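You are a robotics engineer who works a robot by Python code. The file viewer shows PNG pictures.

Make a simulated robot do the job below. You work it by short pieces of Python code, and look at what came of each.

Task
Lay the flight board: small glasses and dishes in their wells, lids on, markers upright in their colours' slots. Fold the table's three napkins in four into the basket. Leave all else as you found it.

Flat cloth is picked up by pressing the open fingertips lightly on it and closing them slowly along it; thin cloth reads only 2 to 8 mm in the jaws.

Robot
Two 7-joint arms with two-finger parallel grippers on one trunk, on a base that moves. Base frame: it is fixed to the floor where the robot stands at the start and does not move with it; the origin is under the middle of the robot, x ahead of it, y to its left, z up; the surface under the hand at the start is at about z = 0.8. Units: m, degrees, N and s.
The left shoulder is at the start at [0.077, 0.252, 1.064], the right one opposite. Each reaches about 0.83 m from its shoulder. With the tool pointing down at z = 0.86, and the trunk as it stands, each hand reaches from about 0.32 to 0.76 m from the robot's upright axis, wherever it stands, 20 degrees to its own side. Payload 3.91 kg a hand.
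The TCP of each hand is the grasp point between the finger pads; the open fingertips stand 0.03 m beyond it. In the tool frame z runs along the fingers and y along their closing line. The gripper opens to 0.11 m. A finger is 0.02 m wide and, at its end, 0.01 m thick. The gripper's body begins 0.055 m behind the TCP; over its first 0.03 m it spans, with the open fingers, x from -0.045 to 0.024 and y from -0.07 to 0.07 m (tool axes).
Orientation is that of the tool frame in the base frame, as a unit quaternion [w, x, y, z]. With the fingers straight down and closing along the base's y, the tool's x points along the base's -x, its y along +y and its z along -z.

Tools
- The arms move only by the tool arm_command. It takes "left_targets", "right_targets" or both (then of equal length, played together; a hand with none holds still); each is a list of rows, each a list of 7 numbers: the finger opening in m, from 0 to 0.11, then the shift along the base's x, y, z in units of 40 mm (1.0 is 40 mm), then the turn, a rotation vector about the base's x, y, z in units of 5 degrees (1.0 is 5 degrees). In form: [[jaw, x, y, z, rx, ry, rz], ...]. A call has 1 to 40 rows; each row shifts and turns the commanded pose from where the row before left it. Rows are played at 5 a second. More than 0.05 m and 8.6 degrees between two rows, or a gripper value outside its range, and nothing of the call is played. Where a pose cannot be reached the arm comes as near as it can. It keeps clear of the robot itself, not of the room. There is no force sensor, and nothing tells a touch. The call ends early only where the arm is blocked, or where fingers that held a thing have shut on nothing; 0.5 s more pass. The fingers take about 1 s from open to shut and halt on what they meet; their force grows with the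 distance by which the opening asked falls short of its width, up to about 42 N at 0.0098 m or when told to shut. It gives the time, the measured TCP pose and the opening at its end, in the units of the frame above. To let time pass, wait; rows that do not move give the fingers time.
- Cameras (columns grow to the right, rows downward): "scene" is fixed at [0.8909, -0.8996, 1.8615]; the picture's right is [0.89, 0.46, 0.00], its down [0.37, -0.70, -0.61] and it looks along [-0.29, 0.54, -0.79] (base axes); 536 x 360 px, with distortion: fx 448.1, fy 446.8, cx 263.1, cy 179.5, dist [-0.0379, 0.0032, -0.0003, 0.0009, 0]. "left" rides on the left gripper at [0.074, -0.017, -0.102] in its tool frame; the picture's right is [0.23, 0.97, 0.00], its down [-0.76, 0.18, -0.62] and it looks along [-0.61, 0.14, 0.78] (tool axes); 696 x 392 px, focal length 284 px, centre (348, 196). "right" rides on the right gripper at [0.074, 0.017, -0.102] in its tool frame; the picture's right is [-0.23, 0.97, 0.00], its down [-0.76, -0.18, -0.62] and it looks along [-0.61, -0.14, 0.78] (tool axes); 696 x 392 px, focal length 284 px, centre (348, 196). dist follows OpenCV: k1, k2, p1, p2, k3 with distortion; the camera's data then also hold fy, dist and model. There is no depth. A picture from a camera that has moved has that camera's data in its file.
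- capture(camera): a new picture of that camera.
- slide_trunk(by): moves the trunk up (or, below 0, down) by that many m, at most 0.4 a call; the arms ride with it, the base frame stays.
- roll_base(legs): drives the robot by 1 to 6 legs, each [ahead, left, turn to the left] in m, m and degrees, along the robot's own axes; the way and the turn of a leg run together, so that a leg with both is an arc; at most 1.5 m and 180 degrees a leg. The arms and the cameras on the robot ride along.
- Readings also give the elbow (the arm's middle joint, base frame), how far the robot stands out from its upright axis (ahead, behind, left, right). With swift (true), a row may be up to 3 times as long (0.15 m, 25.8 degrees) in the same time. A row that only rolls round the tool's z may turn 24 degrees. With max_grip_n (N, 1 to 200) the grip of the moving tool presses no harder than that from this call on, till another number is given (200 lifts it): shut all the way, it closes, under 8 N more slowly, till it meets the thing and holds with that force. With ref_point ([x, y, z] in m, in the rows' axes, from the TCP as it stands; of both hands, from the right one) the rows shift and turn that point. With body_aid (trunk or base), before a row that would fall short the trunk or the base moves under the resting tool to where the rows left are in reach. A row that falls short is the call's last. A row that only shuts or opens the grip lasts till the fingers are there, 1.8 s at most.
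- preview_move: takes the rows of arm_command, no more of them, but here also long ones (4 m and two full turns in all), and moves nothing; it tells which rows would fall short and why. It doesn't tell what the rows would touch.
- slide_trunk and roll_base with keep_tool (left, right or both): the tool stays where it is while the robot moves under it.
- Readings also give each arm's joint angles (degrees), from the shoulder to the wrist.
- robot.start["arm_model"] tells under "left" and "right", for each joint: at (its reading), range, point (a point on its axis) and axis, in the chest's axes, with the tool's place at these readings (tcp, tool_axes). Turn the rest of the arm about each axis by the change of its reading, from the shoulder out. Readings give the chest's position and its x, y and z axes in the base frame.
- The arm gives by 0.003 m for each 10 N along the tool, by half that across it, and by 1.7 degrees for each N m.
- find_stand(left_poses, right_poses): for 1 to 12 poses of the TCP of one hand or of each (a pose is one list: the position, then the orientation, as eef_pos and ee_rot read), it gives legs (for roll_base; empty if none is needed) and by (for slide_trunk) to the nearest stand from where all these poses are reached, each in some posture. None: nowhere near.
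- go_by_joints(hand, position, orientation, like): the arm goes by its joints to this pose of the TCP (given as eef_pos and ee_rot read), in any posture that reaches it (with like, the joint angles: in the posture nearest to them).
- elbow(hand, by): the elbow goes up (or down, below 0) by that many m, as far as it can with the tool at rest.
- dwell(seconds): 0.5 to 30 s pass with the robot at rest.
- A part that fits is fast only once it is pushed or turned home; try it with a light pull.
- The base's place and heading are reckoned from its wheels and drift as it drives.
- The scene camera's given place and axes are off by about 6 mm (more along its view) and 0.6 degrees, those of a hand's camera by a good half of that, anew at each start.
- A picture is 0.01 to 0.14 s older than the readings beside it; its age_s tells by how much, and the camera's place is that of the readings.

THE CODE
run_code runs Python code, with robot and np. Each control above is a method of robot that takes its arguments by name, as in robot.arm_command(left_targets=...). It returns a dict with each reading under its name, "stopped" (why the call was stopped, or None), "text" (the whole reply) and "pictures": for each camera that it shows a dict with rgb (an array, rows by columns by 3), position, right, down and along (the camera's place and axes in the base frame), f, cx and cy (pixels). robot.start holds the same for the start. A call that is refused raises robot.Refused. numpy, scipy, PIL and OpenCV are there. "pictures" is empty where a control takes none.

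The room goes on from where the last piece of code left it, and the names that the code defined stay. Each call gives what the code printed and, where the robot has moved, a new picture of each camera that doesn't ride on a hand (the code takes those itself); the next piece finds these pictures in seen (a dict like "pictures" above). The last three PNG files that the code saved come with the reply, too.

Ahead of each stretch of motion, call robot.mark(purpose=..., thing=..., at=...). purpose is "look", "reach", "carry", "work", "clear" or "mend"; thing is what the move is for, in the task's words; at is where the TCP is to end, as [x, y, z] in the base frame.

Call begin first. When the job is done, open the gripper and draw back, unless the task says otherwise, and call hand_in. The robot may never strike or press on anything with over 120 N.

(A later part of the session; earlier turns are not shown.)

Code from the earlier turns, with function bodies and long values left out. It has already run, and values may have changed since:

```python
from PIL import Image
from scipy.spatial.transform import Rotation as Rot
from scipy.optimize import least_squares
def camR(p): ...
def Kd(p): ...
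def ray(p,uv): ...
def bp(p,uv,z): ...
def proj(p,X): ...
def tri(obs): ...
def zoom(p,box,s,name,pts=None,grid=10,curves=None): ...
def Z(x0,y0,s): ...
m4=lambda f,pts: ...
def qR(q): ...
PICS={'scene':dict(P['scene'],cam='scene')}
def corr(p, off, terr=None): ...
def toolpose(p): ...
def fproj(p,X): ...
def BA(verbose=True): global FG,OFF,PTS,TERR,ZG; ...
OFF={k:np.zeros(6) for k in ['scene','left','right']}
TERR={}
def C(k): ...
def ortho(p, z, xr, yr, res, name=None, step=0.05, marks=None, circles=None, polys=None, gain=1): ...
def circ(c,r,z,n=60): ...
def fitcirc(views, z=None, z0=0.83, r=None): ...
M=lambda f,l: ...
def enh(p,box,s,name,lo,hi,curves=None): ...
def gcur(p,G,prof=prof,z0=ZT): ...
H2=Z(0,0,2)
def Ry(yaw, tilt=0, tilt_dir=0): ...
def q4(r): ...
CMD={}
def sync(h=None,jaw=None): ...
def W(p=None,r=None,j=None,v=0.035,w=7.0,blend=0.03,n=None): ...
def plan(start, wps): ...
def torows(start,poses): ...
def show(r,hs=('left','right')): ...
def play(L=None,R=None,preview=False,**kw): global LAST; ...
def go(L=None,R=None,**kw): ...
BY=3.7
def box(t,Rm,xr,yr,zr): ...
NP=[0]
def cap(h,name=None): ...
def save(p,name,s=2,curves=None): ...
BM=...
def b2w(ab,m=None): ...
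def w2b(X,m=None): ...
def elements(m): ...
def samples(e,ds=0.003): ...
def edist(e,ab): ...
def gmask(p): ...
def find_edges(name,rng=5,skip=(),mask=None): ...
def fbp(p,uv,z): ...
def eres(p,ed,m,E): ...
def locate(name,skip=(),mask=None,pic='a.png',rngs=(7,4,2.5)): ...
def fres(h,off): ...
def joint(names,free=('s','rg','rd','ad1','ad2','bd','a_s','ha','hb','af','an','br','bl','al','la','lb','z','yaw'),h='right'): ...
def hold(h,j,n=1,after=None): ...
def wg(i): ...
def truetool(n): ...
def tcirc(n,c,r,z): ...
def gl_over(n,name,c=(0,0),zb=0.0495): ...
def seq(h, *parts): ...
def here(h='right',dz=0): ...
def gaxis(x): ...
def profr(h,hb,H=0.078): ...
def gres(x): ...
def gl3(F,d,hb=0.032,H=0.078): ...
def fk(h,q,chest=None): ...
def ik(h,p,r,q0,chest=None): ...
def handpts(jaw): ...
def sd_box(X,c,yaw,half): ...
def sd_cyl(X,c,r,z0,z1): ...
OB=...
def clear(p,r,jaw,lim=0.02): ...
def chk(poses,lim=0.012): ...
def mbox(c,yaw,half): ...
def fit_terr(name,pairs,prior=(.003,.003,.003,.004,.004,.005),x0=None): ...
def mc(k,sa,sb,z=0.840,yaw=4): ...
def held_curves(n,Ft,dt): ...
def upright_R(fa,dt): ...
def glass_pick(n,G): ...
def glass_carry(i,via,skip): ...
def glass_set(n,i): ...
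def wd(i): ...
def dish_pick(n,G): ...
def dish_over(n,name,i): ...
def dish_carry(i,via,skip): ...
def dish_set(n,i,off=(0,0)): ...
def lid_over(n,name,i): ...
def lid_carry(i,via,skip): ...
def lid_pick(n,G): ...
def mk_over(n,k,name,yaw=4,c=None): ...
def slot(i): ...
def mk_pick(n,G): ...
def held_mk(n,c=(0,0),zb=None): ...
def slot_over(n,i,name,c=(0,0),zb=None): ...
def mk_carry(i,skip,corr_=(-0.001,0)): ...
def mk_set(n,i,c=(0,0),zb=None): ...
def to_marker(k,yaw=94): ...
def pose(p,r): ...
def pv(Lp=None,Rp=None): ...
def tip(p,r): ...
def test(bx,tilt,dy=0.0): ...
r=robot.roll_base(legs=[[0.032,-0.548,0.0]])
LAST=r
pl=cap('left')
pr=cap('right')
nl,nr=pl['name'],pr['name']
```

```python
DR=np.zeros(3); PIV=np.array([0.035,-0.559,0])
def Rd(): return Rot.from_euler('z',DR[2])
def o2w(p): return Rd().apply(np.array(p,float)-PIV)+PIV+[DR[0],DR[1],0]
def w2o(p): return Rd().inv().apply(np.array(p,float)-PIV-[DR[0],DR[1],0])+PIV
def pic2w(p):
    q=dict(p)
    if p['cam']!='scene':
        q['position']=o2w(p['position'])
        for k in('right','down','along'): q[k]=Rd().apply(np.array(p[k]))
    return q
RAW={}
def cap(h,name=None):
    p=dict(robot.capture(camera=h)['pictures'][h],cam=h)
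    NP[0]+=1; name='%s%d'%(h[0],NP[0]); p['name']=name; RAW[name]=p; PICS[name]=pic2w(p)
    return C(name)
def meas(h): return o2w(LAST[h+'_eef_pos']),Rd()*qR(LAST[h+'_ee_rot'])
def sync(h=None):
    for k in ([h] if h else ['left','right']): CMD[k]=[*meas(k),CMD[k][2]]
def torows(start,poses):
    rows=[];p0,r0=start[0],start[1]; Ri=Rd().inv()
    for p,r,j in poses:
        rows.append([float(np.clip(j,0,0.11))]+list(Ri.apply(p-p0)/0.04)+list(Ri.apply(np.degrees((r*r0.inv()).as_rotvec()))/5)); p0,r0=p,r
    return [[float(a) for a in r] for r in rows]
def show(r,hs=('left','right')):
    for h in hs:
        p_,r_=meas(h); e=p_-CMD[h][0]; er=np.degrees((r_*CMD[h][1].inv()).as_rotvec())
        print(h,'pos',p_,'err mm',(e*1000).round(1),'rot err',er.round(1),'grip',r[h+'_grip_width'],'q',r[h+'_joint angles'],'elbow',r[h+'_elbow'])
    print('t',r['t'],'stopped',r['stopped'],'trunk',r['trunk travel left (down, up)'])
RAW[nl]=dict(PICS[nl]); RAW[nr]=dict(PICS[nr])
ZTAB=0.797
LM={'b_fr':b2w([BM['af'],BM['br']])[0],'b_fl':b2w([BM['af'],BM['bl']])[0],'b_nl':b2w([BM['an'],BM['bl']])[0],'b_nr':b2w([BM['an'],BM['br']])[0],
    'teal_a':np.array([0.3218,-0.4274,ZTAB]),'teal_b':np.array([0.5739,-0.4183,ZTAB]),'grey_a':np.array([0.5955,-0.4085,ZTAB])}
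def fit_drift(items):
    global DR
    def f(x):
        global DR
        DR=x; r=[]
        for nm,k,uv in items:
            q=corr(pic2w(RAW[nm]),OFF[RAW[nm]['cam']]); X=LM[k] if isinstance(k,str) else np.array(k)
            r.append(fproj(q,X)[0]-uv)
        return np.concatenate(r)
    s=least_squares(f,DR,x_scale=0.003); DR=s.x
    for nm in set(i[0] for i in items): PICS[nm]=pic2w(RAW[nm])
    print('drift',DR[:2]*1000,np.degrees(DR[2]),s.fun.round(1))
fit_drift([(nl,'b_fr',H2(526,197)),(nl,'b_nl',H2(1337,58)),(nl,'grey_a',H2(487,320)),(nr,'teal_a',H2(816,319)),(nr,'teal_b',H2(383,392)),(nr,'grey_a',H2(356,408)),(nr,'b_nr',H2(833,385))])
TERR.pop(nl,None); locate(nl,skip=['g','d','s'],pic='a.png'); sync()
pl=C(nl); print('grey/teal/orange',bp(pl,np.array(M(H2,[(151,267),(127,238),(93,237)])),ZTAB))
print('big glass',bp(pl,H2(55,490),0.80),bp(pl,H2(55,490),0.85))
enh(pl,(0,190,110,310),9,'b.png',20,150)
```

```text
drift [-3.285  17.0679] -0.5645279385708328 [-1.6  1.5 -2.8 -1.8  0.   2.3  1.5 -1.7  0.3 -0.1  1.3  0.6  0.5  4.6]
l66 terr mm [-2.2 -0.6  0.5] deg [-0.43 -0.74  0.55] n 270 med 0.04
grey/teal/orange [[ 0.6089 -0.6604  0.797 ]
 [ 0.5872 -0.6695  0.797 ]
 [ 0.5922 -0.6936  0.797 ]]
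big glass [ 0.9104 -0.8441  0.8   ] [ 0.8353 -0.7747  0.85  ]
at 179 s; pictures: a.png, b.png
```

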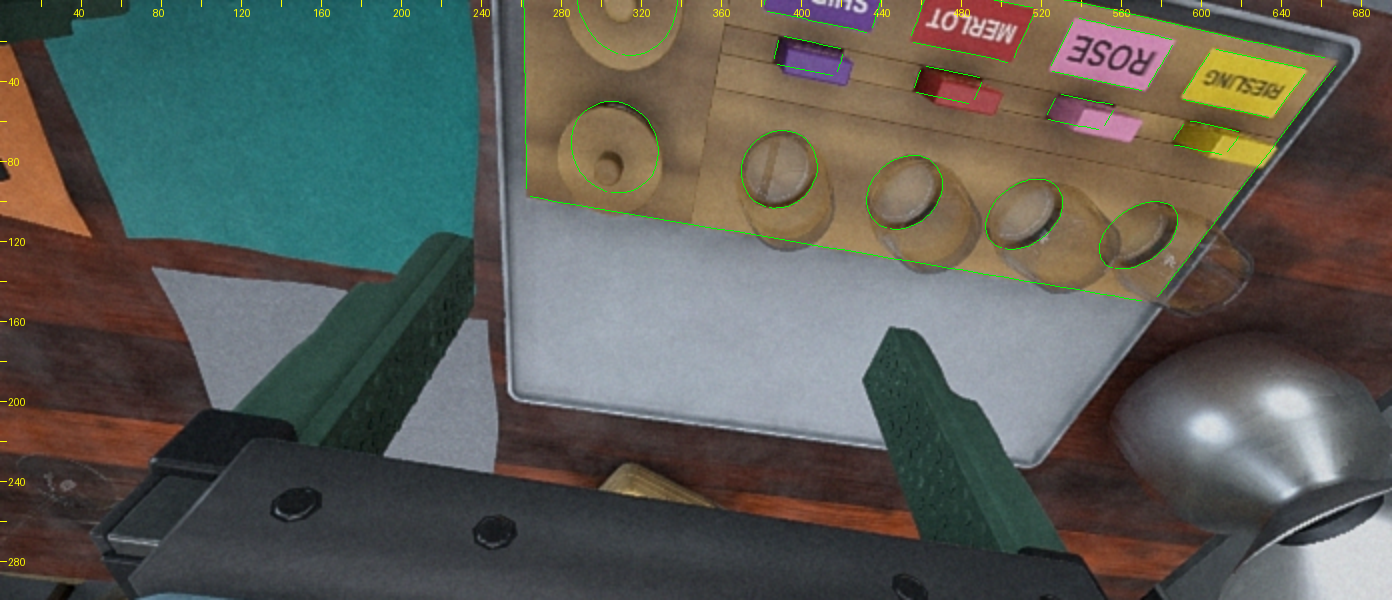

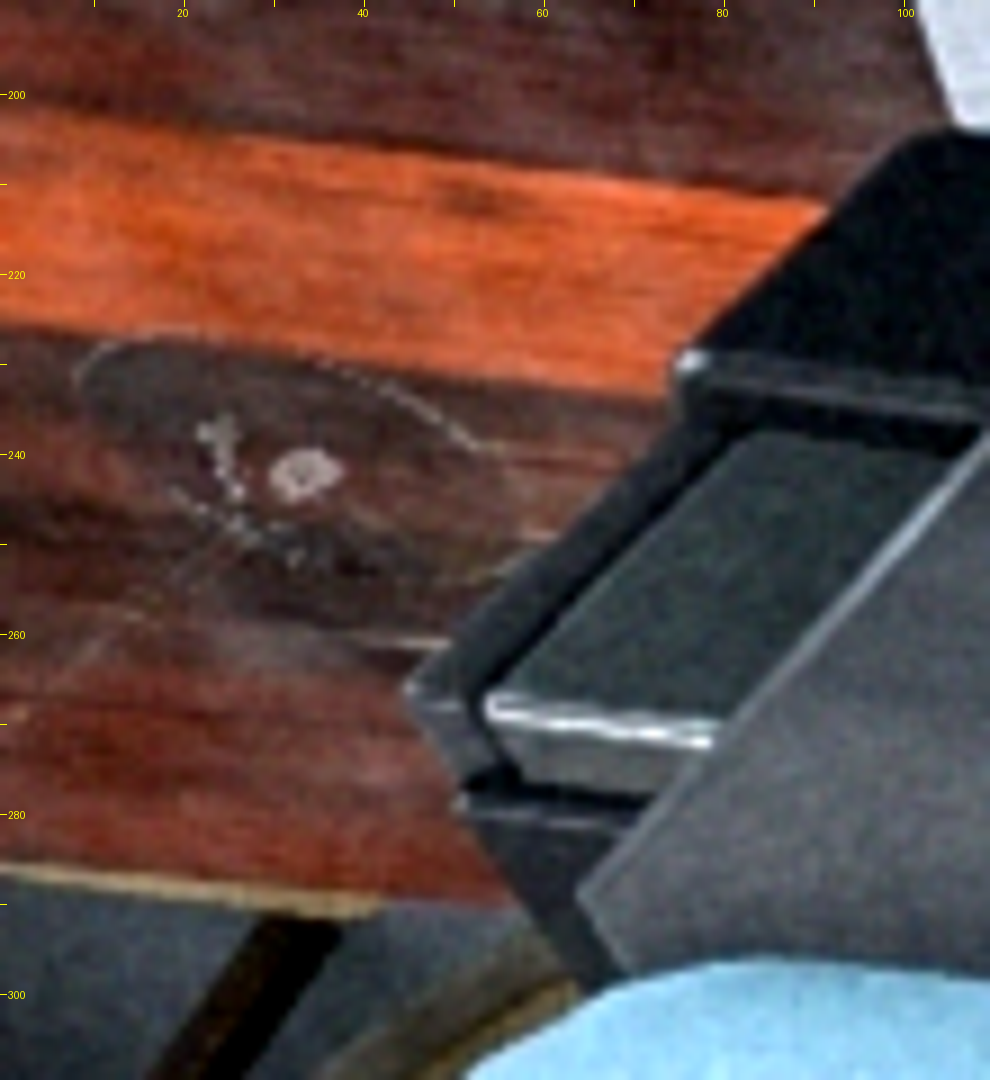

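```python
DR=np.array([-0.0038,0.0138,np.radians(-0.25)]); sync()
OB['wine']=lambda X:sd_cyl(X,(0.91,-0.83),0.055,0.79,1.03)
OB.pop('tray'); OB.pop('rim'); OB['tray']=lambda X:sd_box(X,(*b2w([0.055,0.07])[0,:2],0.803),BY,[.183,.252,.007])
V=Ry(92); OPEN=0.038
eL=np.array([0.3225,-0.448]); eR=np.array([0.3305,-0.654]); ux=np.array([np.cos(np.radians(2)),np.sin(np.radians(2))])
gL=eL+ux*(0.006+OPEN/2); gR=eR+ux*(0.006+OPEN/2)
robot.mark(purpose='reach',thing='teal napkin',at=[*gR,0.827])
Lp=seq('left',[W((0.365,-0.40,0.97),Ry(70),0.06,blend=0.04),W((*gL,0.855),V,OPEN,v=0.028)])
Rp=seq('right',[W((0.365,-0.63,0.93),V,OPEN,n=len(Lp)*0.5,blend=0.03),W((*gR,0.855),n=len(Lp)*0.5-0.01)])
chk(Lp,0.03); print('min hand gap',min(np.linalg.norm(a_[0]-b_[0]) for a_,b_ in zip(Lp,Rp)))
play(L=Lp,R=Rp,max_grip_n=200)
pl=cap('left'); pr=cap('right'); nl,nr=pl['name'],pr['name']
def tips(p,h,w,z=ZTAB):
    t,Rm=toolpose(p); out=[]
    for sy in(1,-1):
        X=np.array([t+Rm@[sx*.01,sy*(w/2+d_),.03] for sx,d_ in[(1,0),(1,.01),(-1,.01),(-1,0),(1,0)]]); X[:,2]=z; out.append(fproj(p,X))
    return out
def tipsC(n,w,z=ZTAB):
    t,Rm=toolpose(PICS[n]); p=C(n); out=[]
    for sy in(1,-1):
        X=np.array([t+Rm@[sx*.01,sy*(w/2+d_),.03] for sx,d_ in[(1,0),(1,.01),(-1,.01),(-1,0),(1,0)]]); X[:,2]=z; out.append(fproj(p,X))
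    return out
zoom(pl,(150,0,550,260),3,'a.png',curves=tipsC(nl,OPEN)); zoom(pr,(150,0,550,260),3,'b.png',curves=tipsC(nr,OPEN))
```

```text
clearances mm {}
min hand gap 0.20615528128088306
left pos [ 0.3478 -0.4472  0.855 ] err mm [ 0.3 -0.1  0. ] rot err [ 0.1 -0.1  0.2] grip 0.038 q [140.5, 28.2, -110.9, 138.1, -87.9, 70.3, 18.6] elbow [0.4029, -0.1739, 1.1482]
right pos [ 0.3543 -0.6535  0.8551] err mm [-1.2 -0.4  0.1] rot err [ 0.2  0.  -0.1] grip 0.038 q [123.2, 33.9, -94.8, 138.1, 87.3, -86.4, 12.5] elbow [0.407, -0.971, 1.065]
t 182.5 stopped None trunk [-0.325, 0.189]
at 182 s; pictures: scene, a.png, b.png
```

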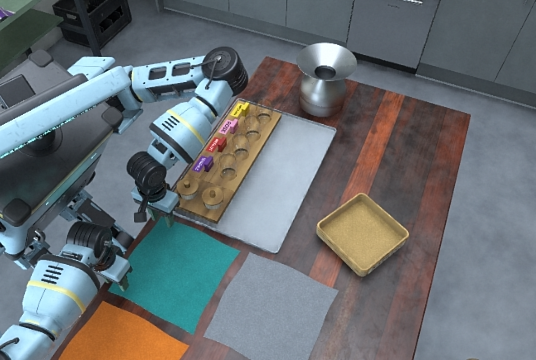

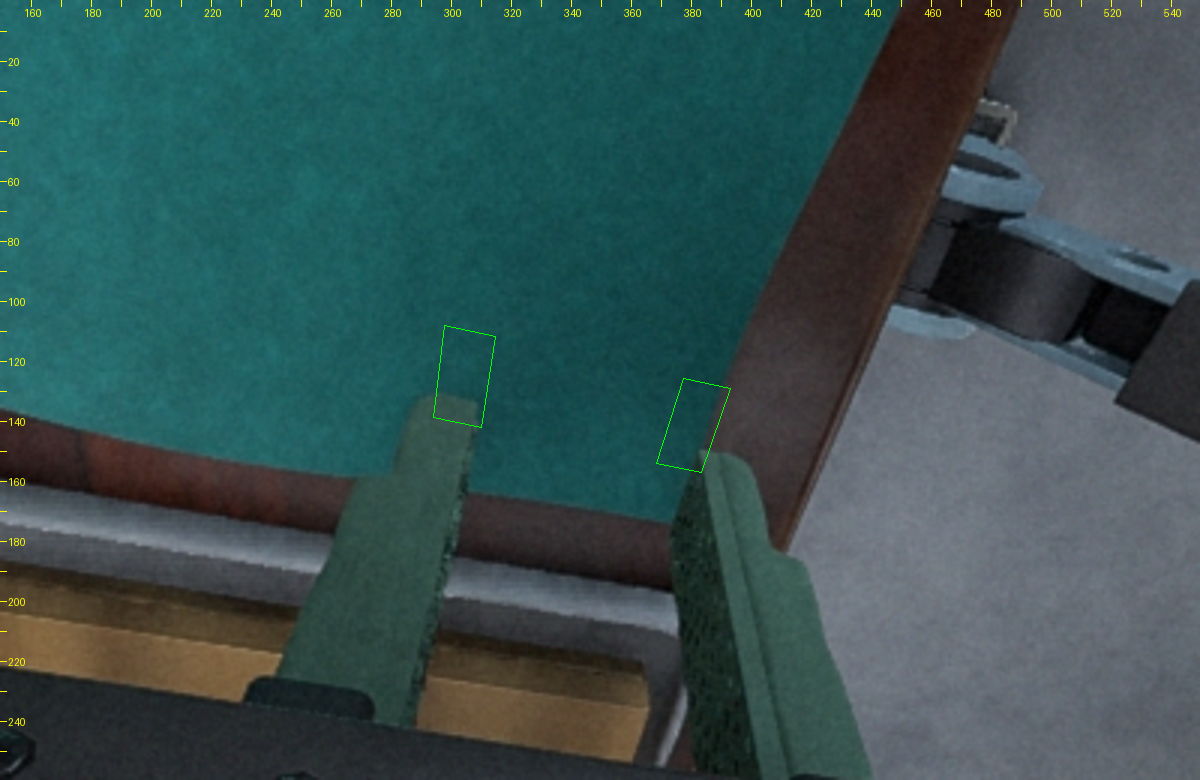

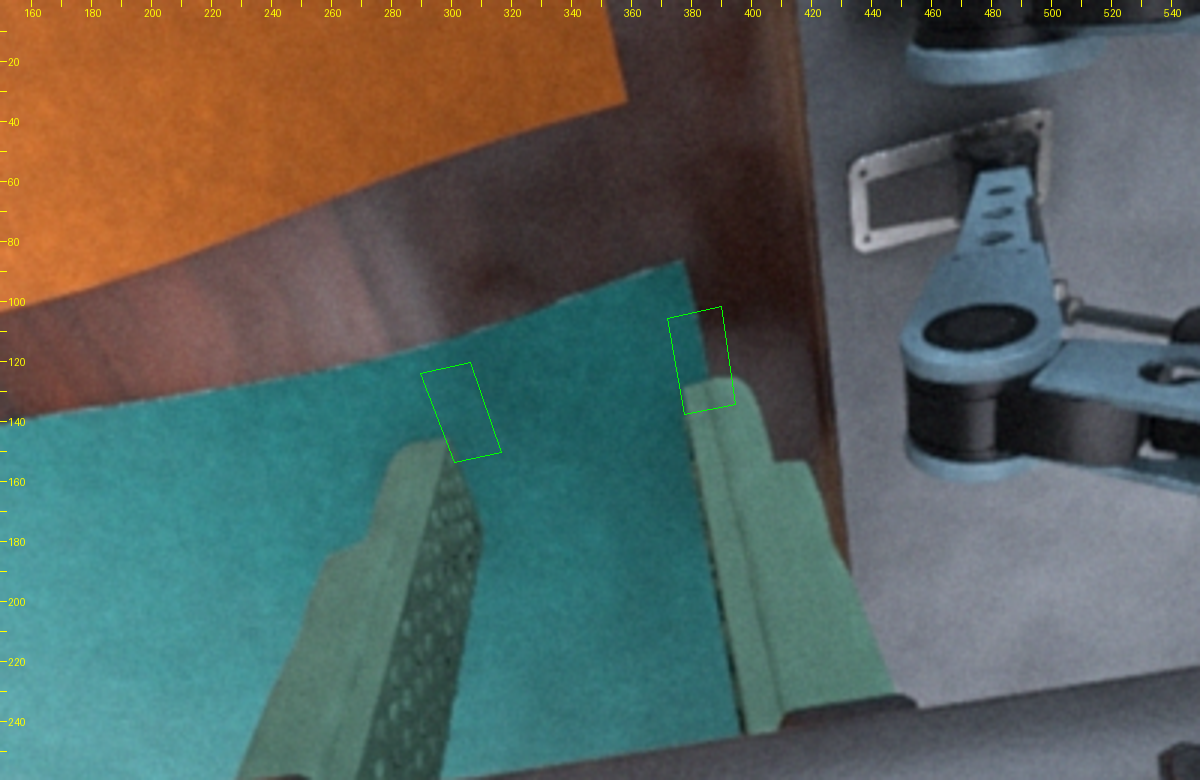

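```python
gR=gR+[0.0015,0]
go(L=[W((*gL,0.836),v=0.01,blend=0),W((*gL,0.826),v=0.004)],R=[W((*gR,0.836),v=0.01,blend=0),W((*gR,0.826),v=0.004)])
def both(name='a.png',box=(250,70,450,250),s=4,lo=0,hi=200):
    ps=[cap('left'),cap('right')]; x0,y0,x1,y1=box
    im=np.hstack([np.clip((p['rgb'][y0:y1,x0:x1].astype(float)-lo)/(hi-lo)*255,0,255).astype(np.uint8) for p in ps])
    Image.fromarray(im).resize((im.shape[1]*s,im.shape[0]*s),Image.BICUBIC).save(name); return ps
both();
```

```text
left pos [ 0.3478 -0.4479  0.8288] err mm [ 0.3 -0.8  2.8] rot err [ 0.2  0.  -0.1] grip 0.038 q [137.0, 27.2, -113.5, 137.4, -93.2, 69.2, 19.8] elbow [0.4101, -0.1778, 1.1293]
right pos [ 0.3562 -0.654   0.8295] err mm [-0.8 -0.9  3.5] rot err [0.2 0.  0. ] grip 0.038 q [121.1, 33.8, -98.5, 137.1, 82.7, -84.3, 12.0] elbow [0.4071, -0.97, 1.0519]
t 183.8 stopped None trunk [-0.325, 0.189]
at 184 s; pictures: scene, a.png
```

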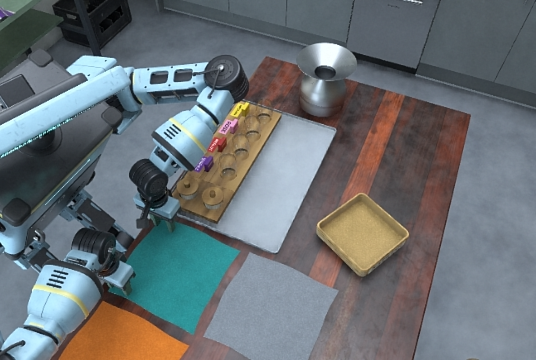

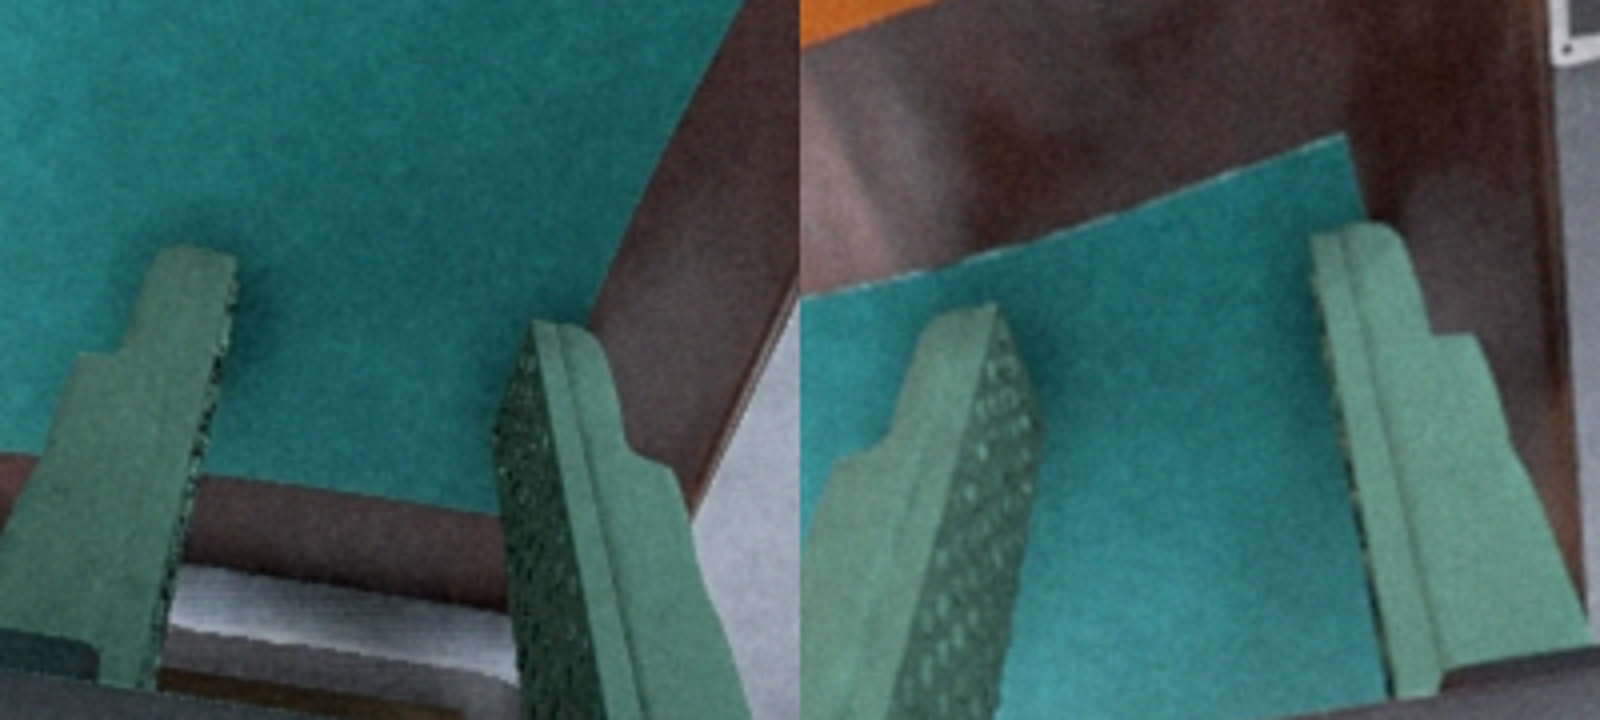

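```python
def pinch_rows(h,u,z,w0,n=8,follow=1.0,wend=0.003):
    p0,r0,_=CMD[h]; out=[]
    for k in range(1,n+1):
        w=w0*(1-k/n); sh=follow*(w0-max(w,wend))/2
        out.append((np.r_[p0[:2]+np.array(u)*sh,z],r0,w))
    return out+[out[-1]]*2
robot.mark(purpose='work',thing='teal napkin',at=[*(gR+ux*0.0175),0.829])
play(L=pinch_rows('left',ux,0.8272,OPEN),R=pinch_rows('right',ux,0.8278,OPEN))
both();
```

```text
left pos [ 0.3647 -0.4469  0.8287] err mm [-0.2 -0.3  1.5] rot err [-0.1  0.1  0. ] grip 0.0 q [136.7, 28.3, -113.4, 134.6, -92.2, 69.3, 15.8] elbow [0.4081, -0.1729, 1.1279]
right pos [ 0.3734 -0.6532  0.8294] err mm [-1.  -0.7  1.6] rot err [ 0.2 -0.1  0.2] grip 0.002 q [121.2, 34.0, -98.1, 134.2, 83.1, -84.2, 8.6] elbow [0.407, -0.9718, 1.0529]
t 186.4 stopped None trunk [-0.325, 0.189]
at 186 s; pictures: scene, a.png
```

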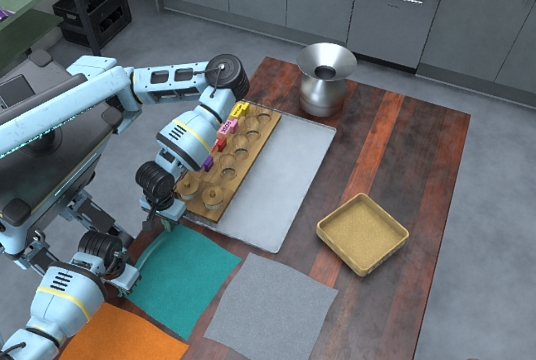

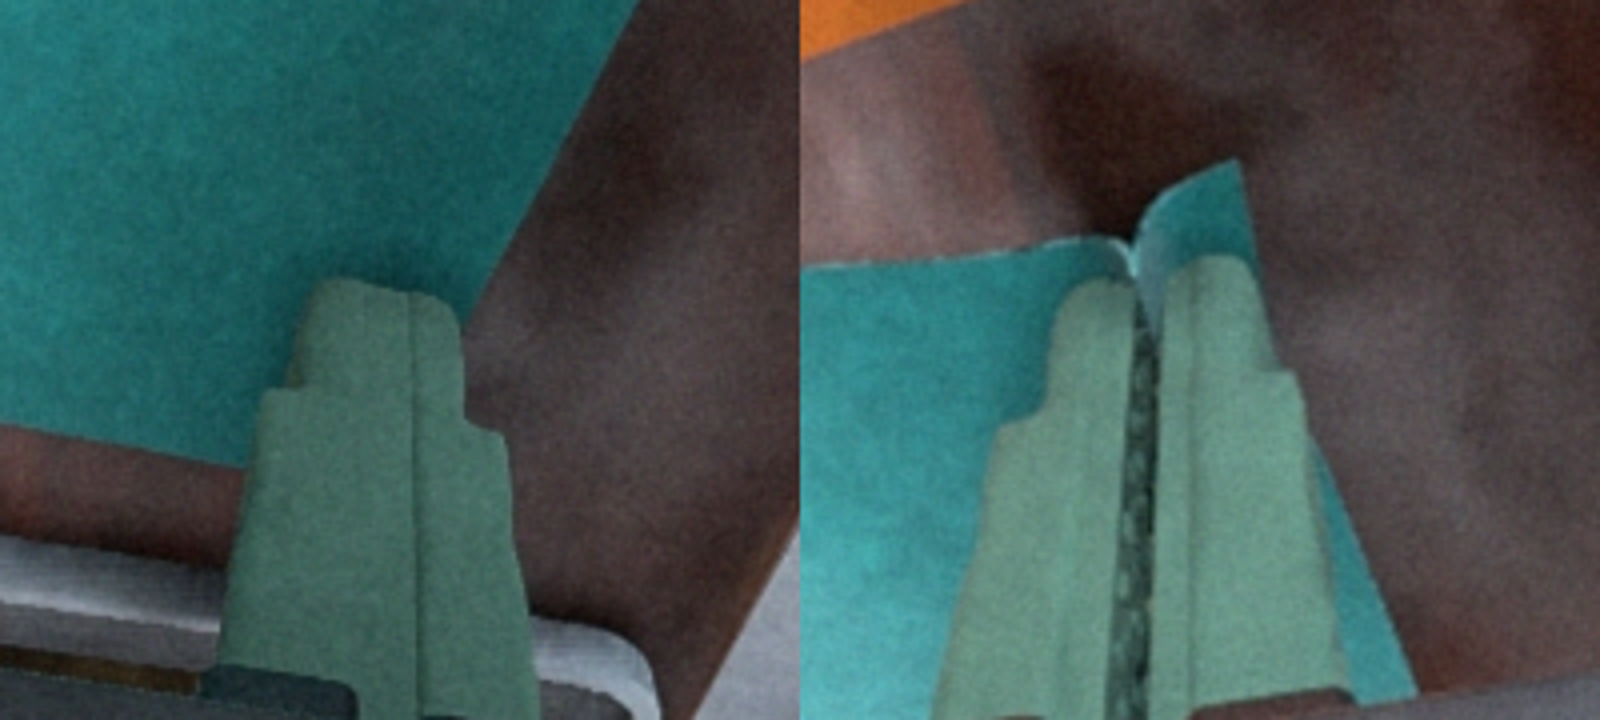

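```python
pl=cap('left'); pr=cap('right'); ps=cap('scene')
zoom(pl,(0,0,696,280),2,'a.png',grid=20); zoom(pr,(0,0,696,280),2,'b.png',grid=20); zoom(ps,(90,190,260,350),7,'c.png')
```

```text
at 186 s; pictures: a.png, b.png, c.png
```

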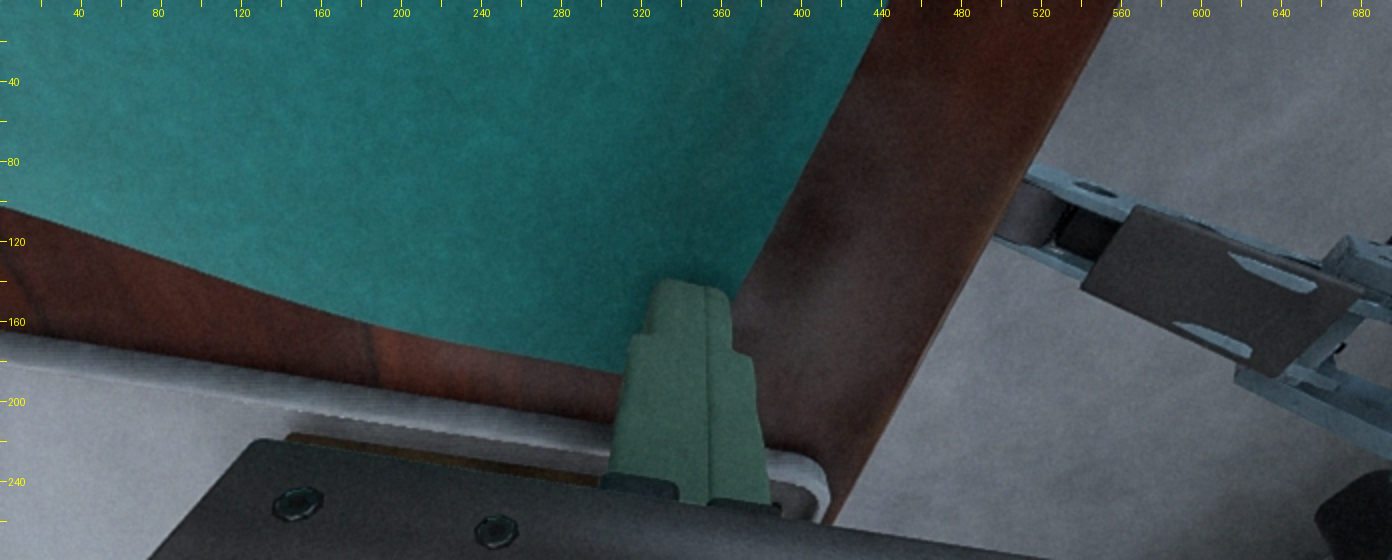

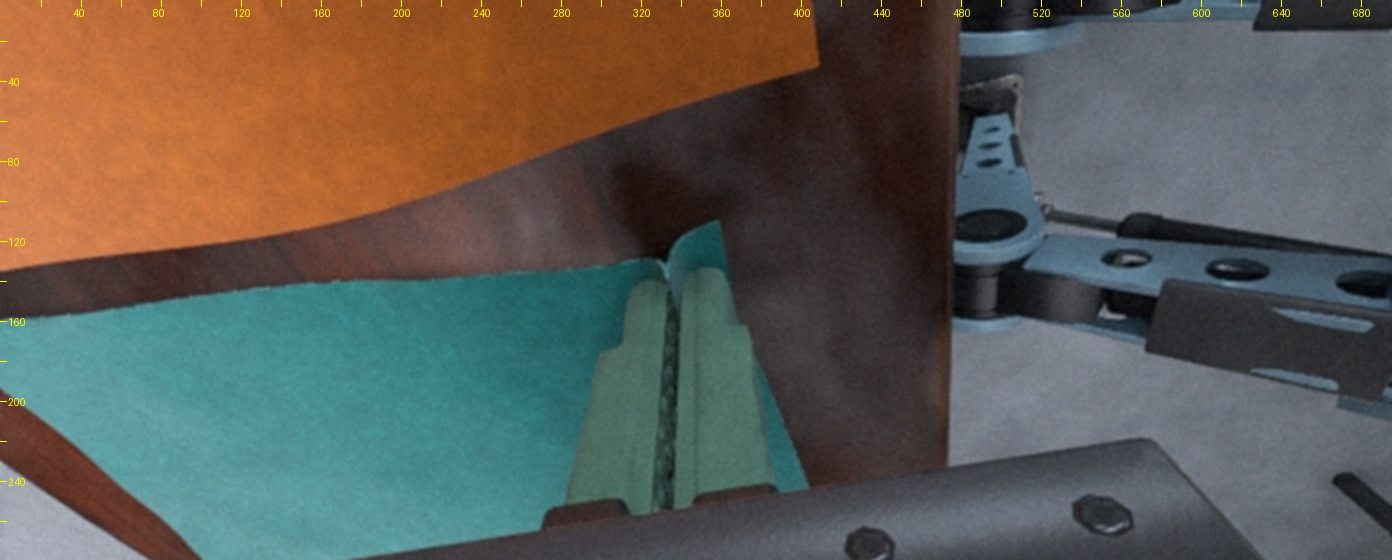

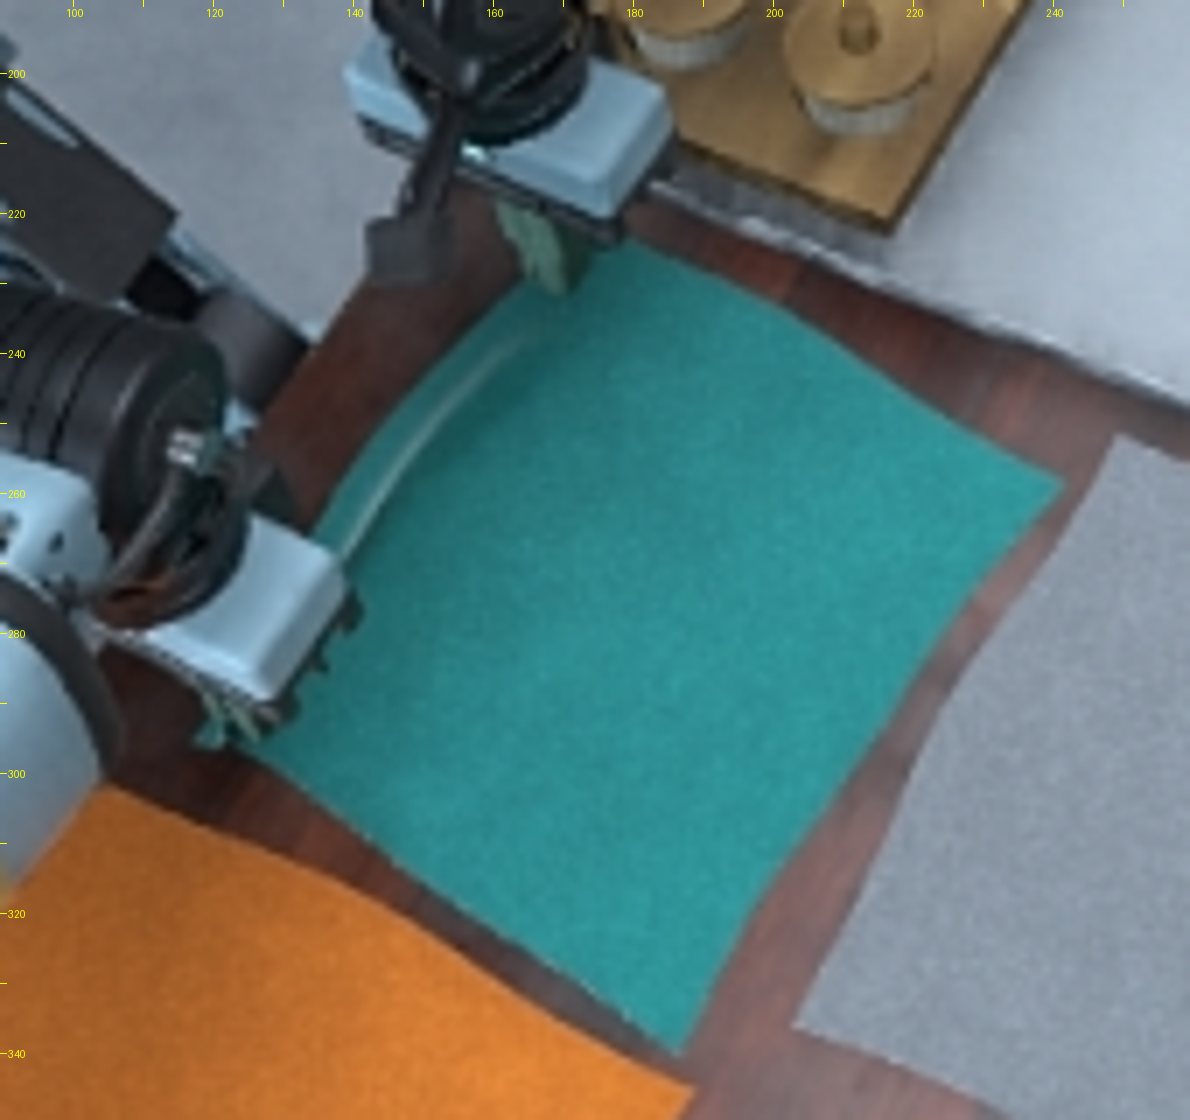

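```python
robot.mark(purpose='mend',thing='teal napkin',at=[0.365,-0.448,0.829])
a=CMD['left'][0].copy(); VL=Rot.from_rotvec([0,np.radians(0.7),0])*V
Lp=seq('left',[W((*a[:2],0.836),VL,v=0.005,blend=0),W((a[0]+0.0195,a[1]-0.002,0.836),j=0.040,n=3,blend=0),W((a[0]+0.0195,a[1]-0.002,0.8258),v=0.004)])
play(L=Lp); both('b.png')
play(L=pinch_rows('left',ux,0.8258,0.040,follow=-1)); both();
```

```text
left pos [ 0.3844 -0.4487  0.8288] err mm [-0.  -0.2  3. ] rot err [-0.  -0.1  0. ] grip 0.0404 q [136.6, 28.2, -113.5, 130.6, -90.2, 69.1, 11.5] elbow [0.4081, -0.1729, 1.1279]
t 188.2 stopped None trunk [-0.325, 0.189]
left pos [ 0.3674 -0.4499  0.8286] err mm [ 1.4 -0.7  2.8] rot err [-0.2 -0.2 -0.1] grip 0.002 q [136.5, 27.9, -113.2, 133.6, -91.5, 69.1, 15.1] elbow [0.4089, -0.1751, 1.1269]
t 190.3 stopped None trunk [-0.325, 0.189]
at 190 s; pictures: scene, b.png, a.png
```

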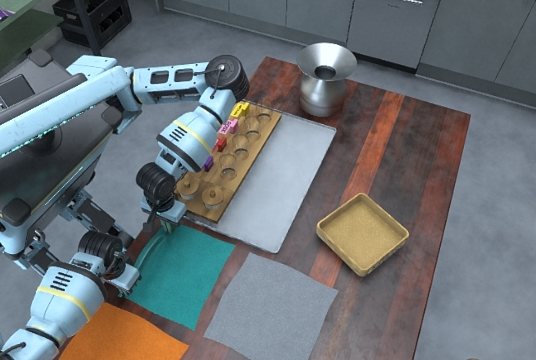

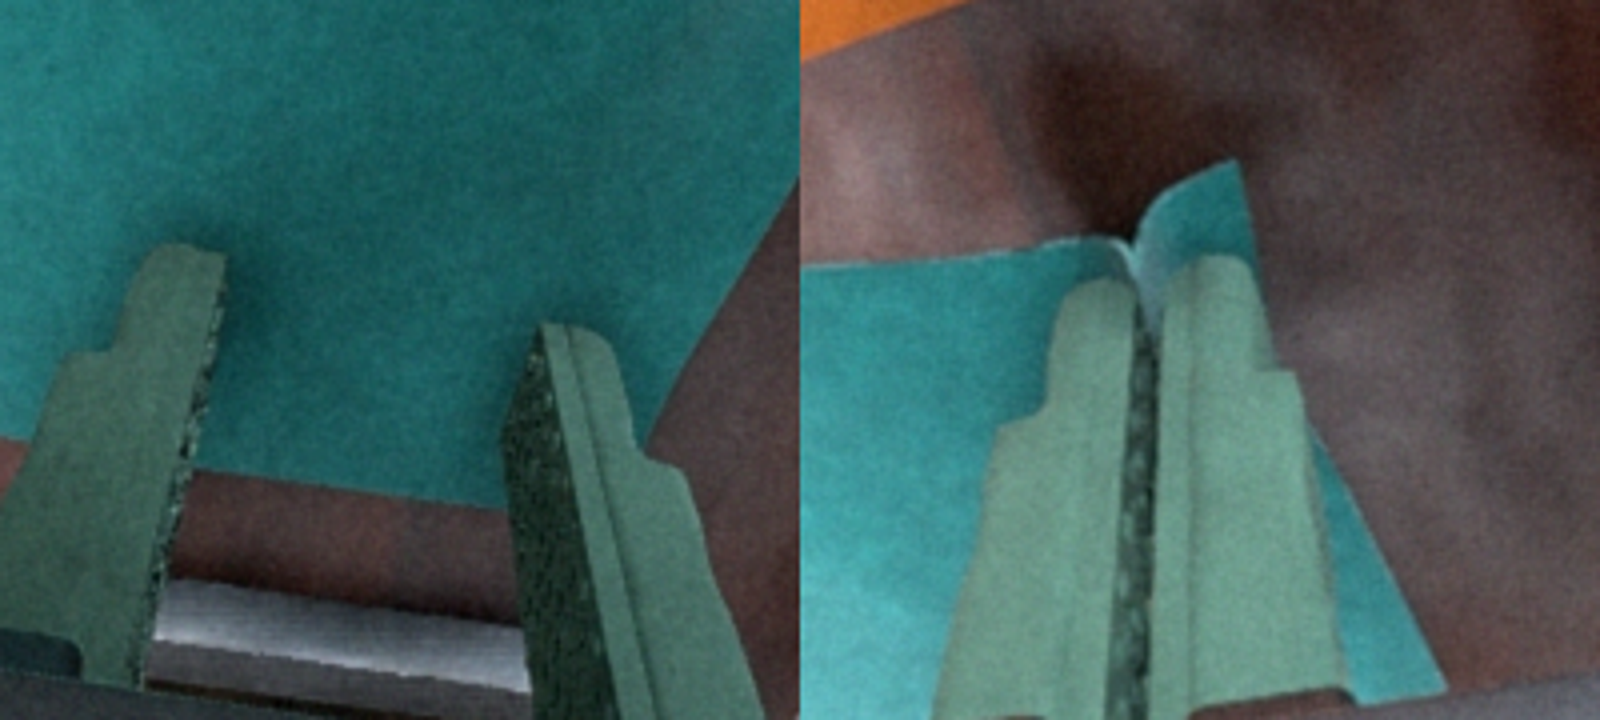

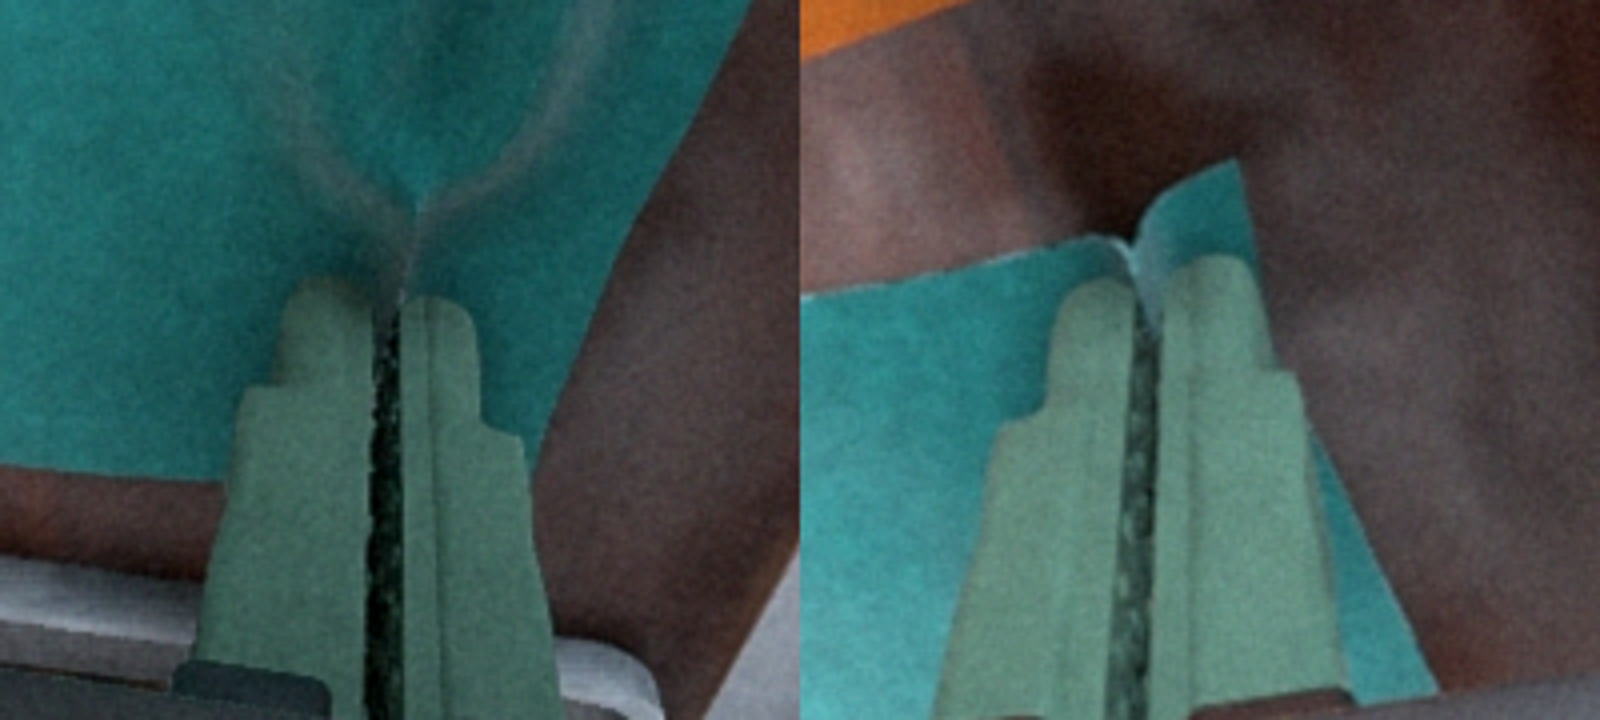

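```python
ps=cap('scene'); pl=cap('left'); pr=cap('right')
ZS=0.7965
def top(p,z,xr=(0.28,0.68),yr=(-0.74,-0.36),res=0.0005,name='a.png',**k): return ortho(p,z,xr,yr,res,name,step=0.02,**k)
top(ps,ZS,marks=[meas('left')[0],meas('right')[0]]); top(pl,0.7985,name='b.png'); top(pr,0.7985,name='c.png');
```

```text
at 190 s; pictures: a.png, b.png, c.png
```

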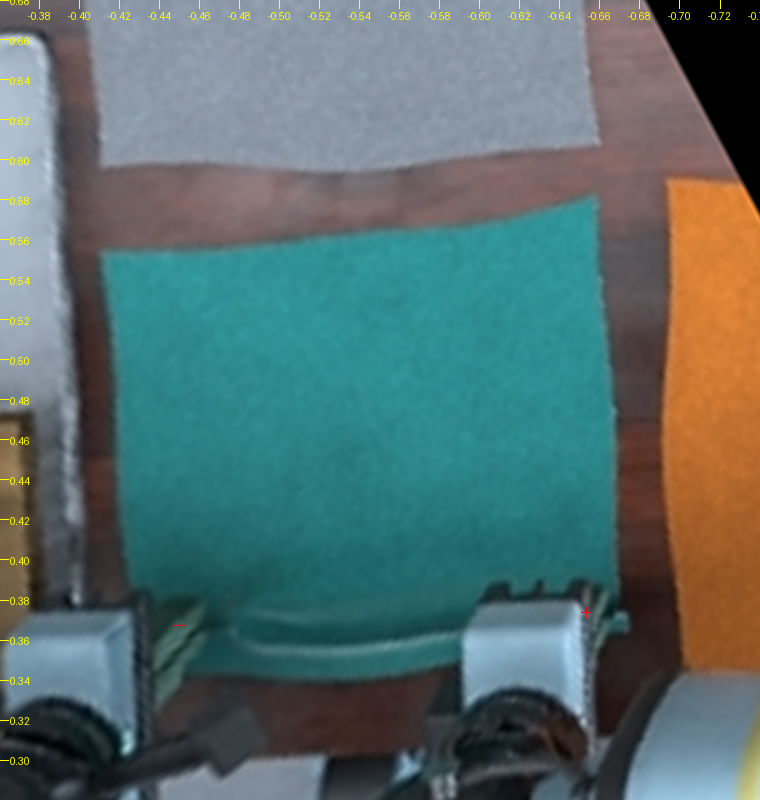

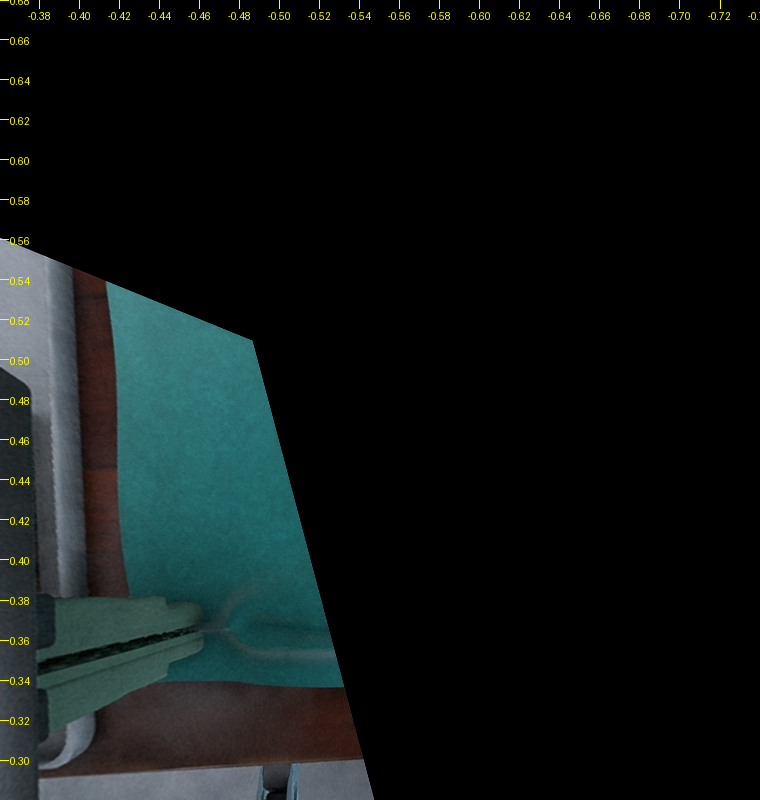

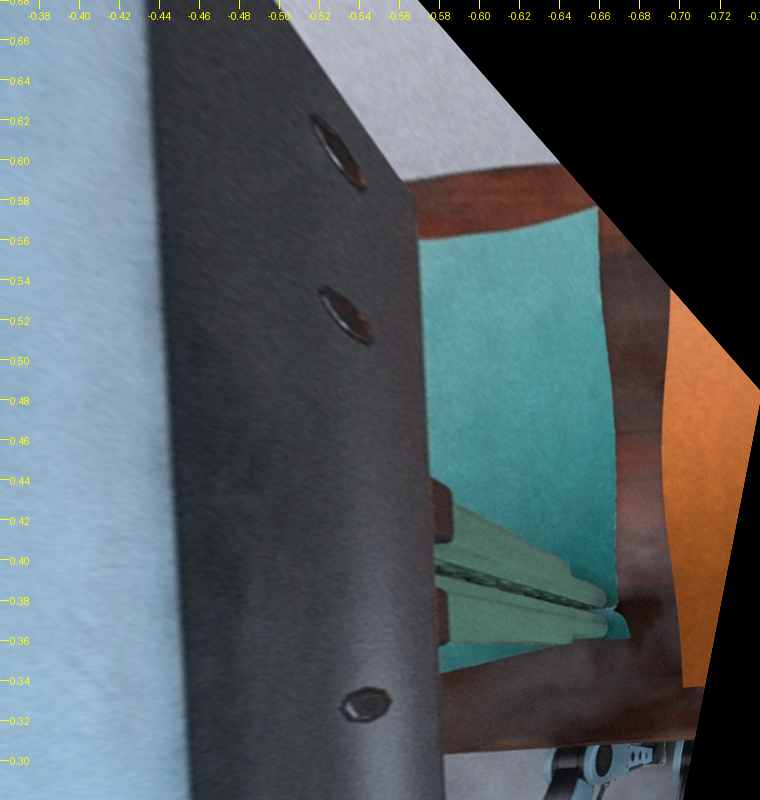

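```python
TIP=np.array([0,0,0.03]); ZC=0.799
def arc(h,B,az,tilt,zend,N_=14,hk=1.0,smax=1.0,R0_=None):
    p0,r0,j=CMD[h]; A=p0+r0.apply(TIP); A[2]=ZC; B=np.r_[B,ZC]; R=np.linalg.norm(B-A)/2; out=[]
    ax=np.array([-np.sin(np.radians(az)),np.cos(np.radians(az)),0])
    for k in range(1,N_+1):
        s=k/N_; s=smax*(0.6*s+0.4*(3*s*s-2*s**3)); th=np.pi*s
        X=A+(B-A)*(1-np.cos(th))/2+[0,0,hk*R*np.sin(th)+zend*s**2]
        r=Rot.from_rotvec(ax*np.radians(tilt*s))*Rot.from_euler('z',(R0_ or 0)*s,degrees=True)*r0
        out.append((X-r.apply(TIP),r,j))
    return out
robot.mark(purpose='work',thing='teal napkin',at=[0.546,-0.641,0.842])
Lp=arc('left',(0.489,-0.4405),5,35,0.018,R0_=3); Rp=arc('right',(0.529,-0.641),5,35,0.018,R0_=3)
print(np.linalg.norm(Lp[-1][0]-Rp[-1][0]),np.linalg.norm(CMD['left'][0]-CMD['right'][0]))
chk(Lp,0.025)
play(L=Lp,R=Rp)
def look(box=(90,190,270,350),s=7):
    global pl,pr,ps
    pl=cap('left'); pr=cap('right'); ps=cap('scene')
    zoom(pl,(0,0,696,280),2,'a.png',grid=20); zoom(pr,(0,0,696,280),2,'b.png',grid=20); zoom(ps,box,s,'c.png')
look()
```

```text
0.20440601043740028 0.2035412832643355
clearances mm {}
left pos [ 0.5062 -0.4394  0.8414] err mm [-0.3 -0.4  0. ] rot err [-0.2 -0.3 -0.1] grip 0.002 q [125.1, 21.6, -106.6, 79.2, -53.5, 93.6, -31.9] elbow [0.4291, -0.21, 1.0709]
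right pos [ 0.5455 -0.6399  0.8419] err mm [-0.7 -0.4  0.3] rot err [-0.  -0.5  0.3] grip 0.002 q [118.4, 13.7, -95.6, 64.3, 114.4, -106.6, -42.1] elbow [0.4429, -0.8601, 1.0379]
t 193.7 stopped None trunk [-0.325, 0.189]
at 194 s; pictures: scene, a.png, b.png, c.png
```

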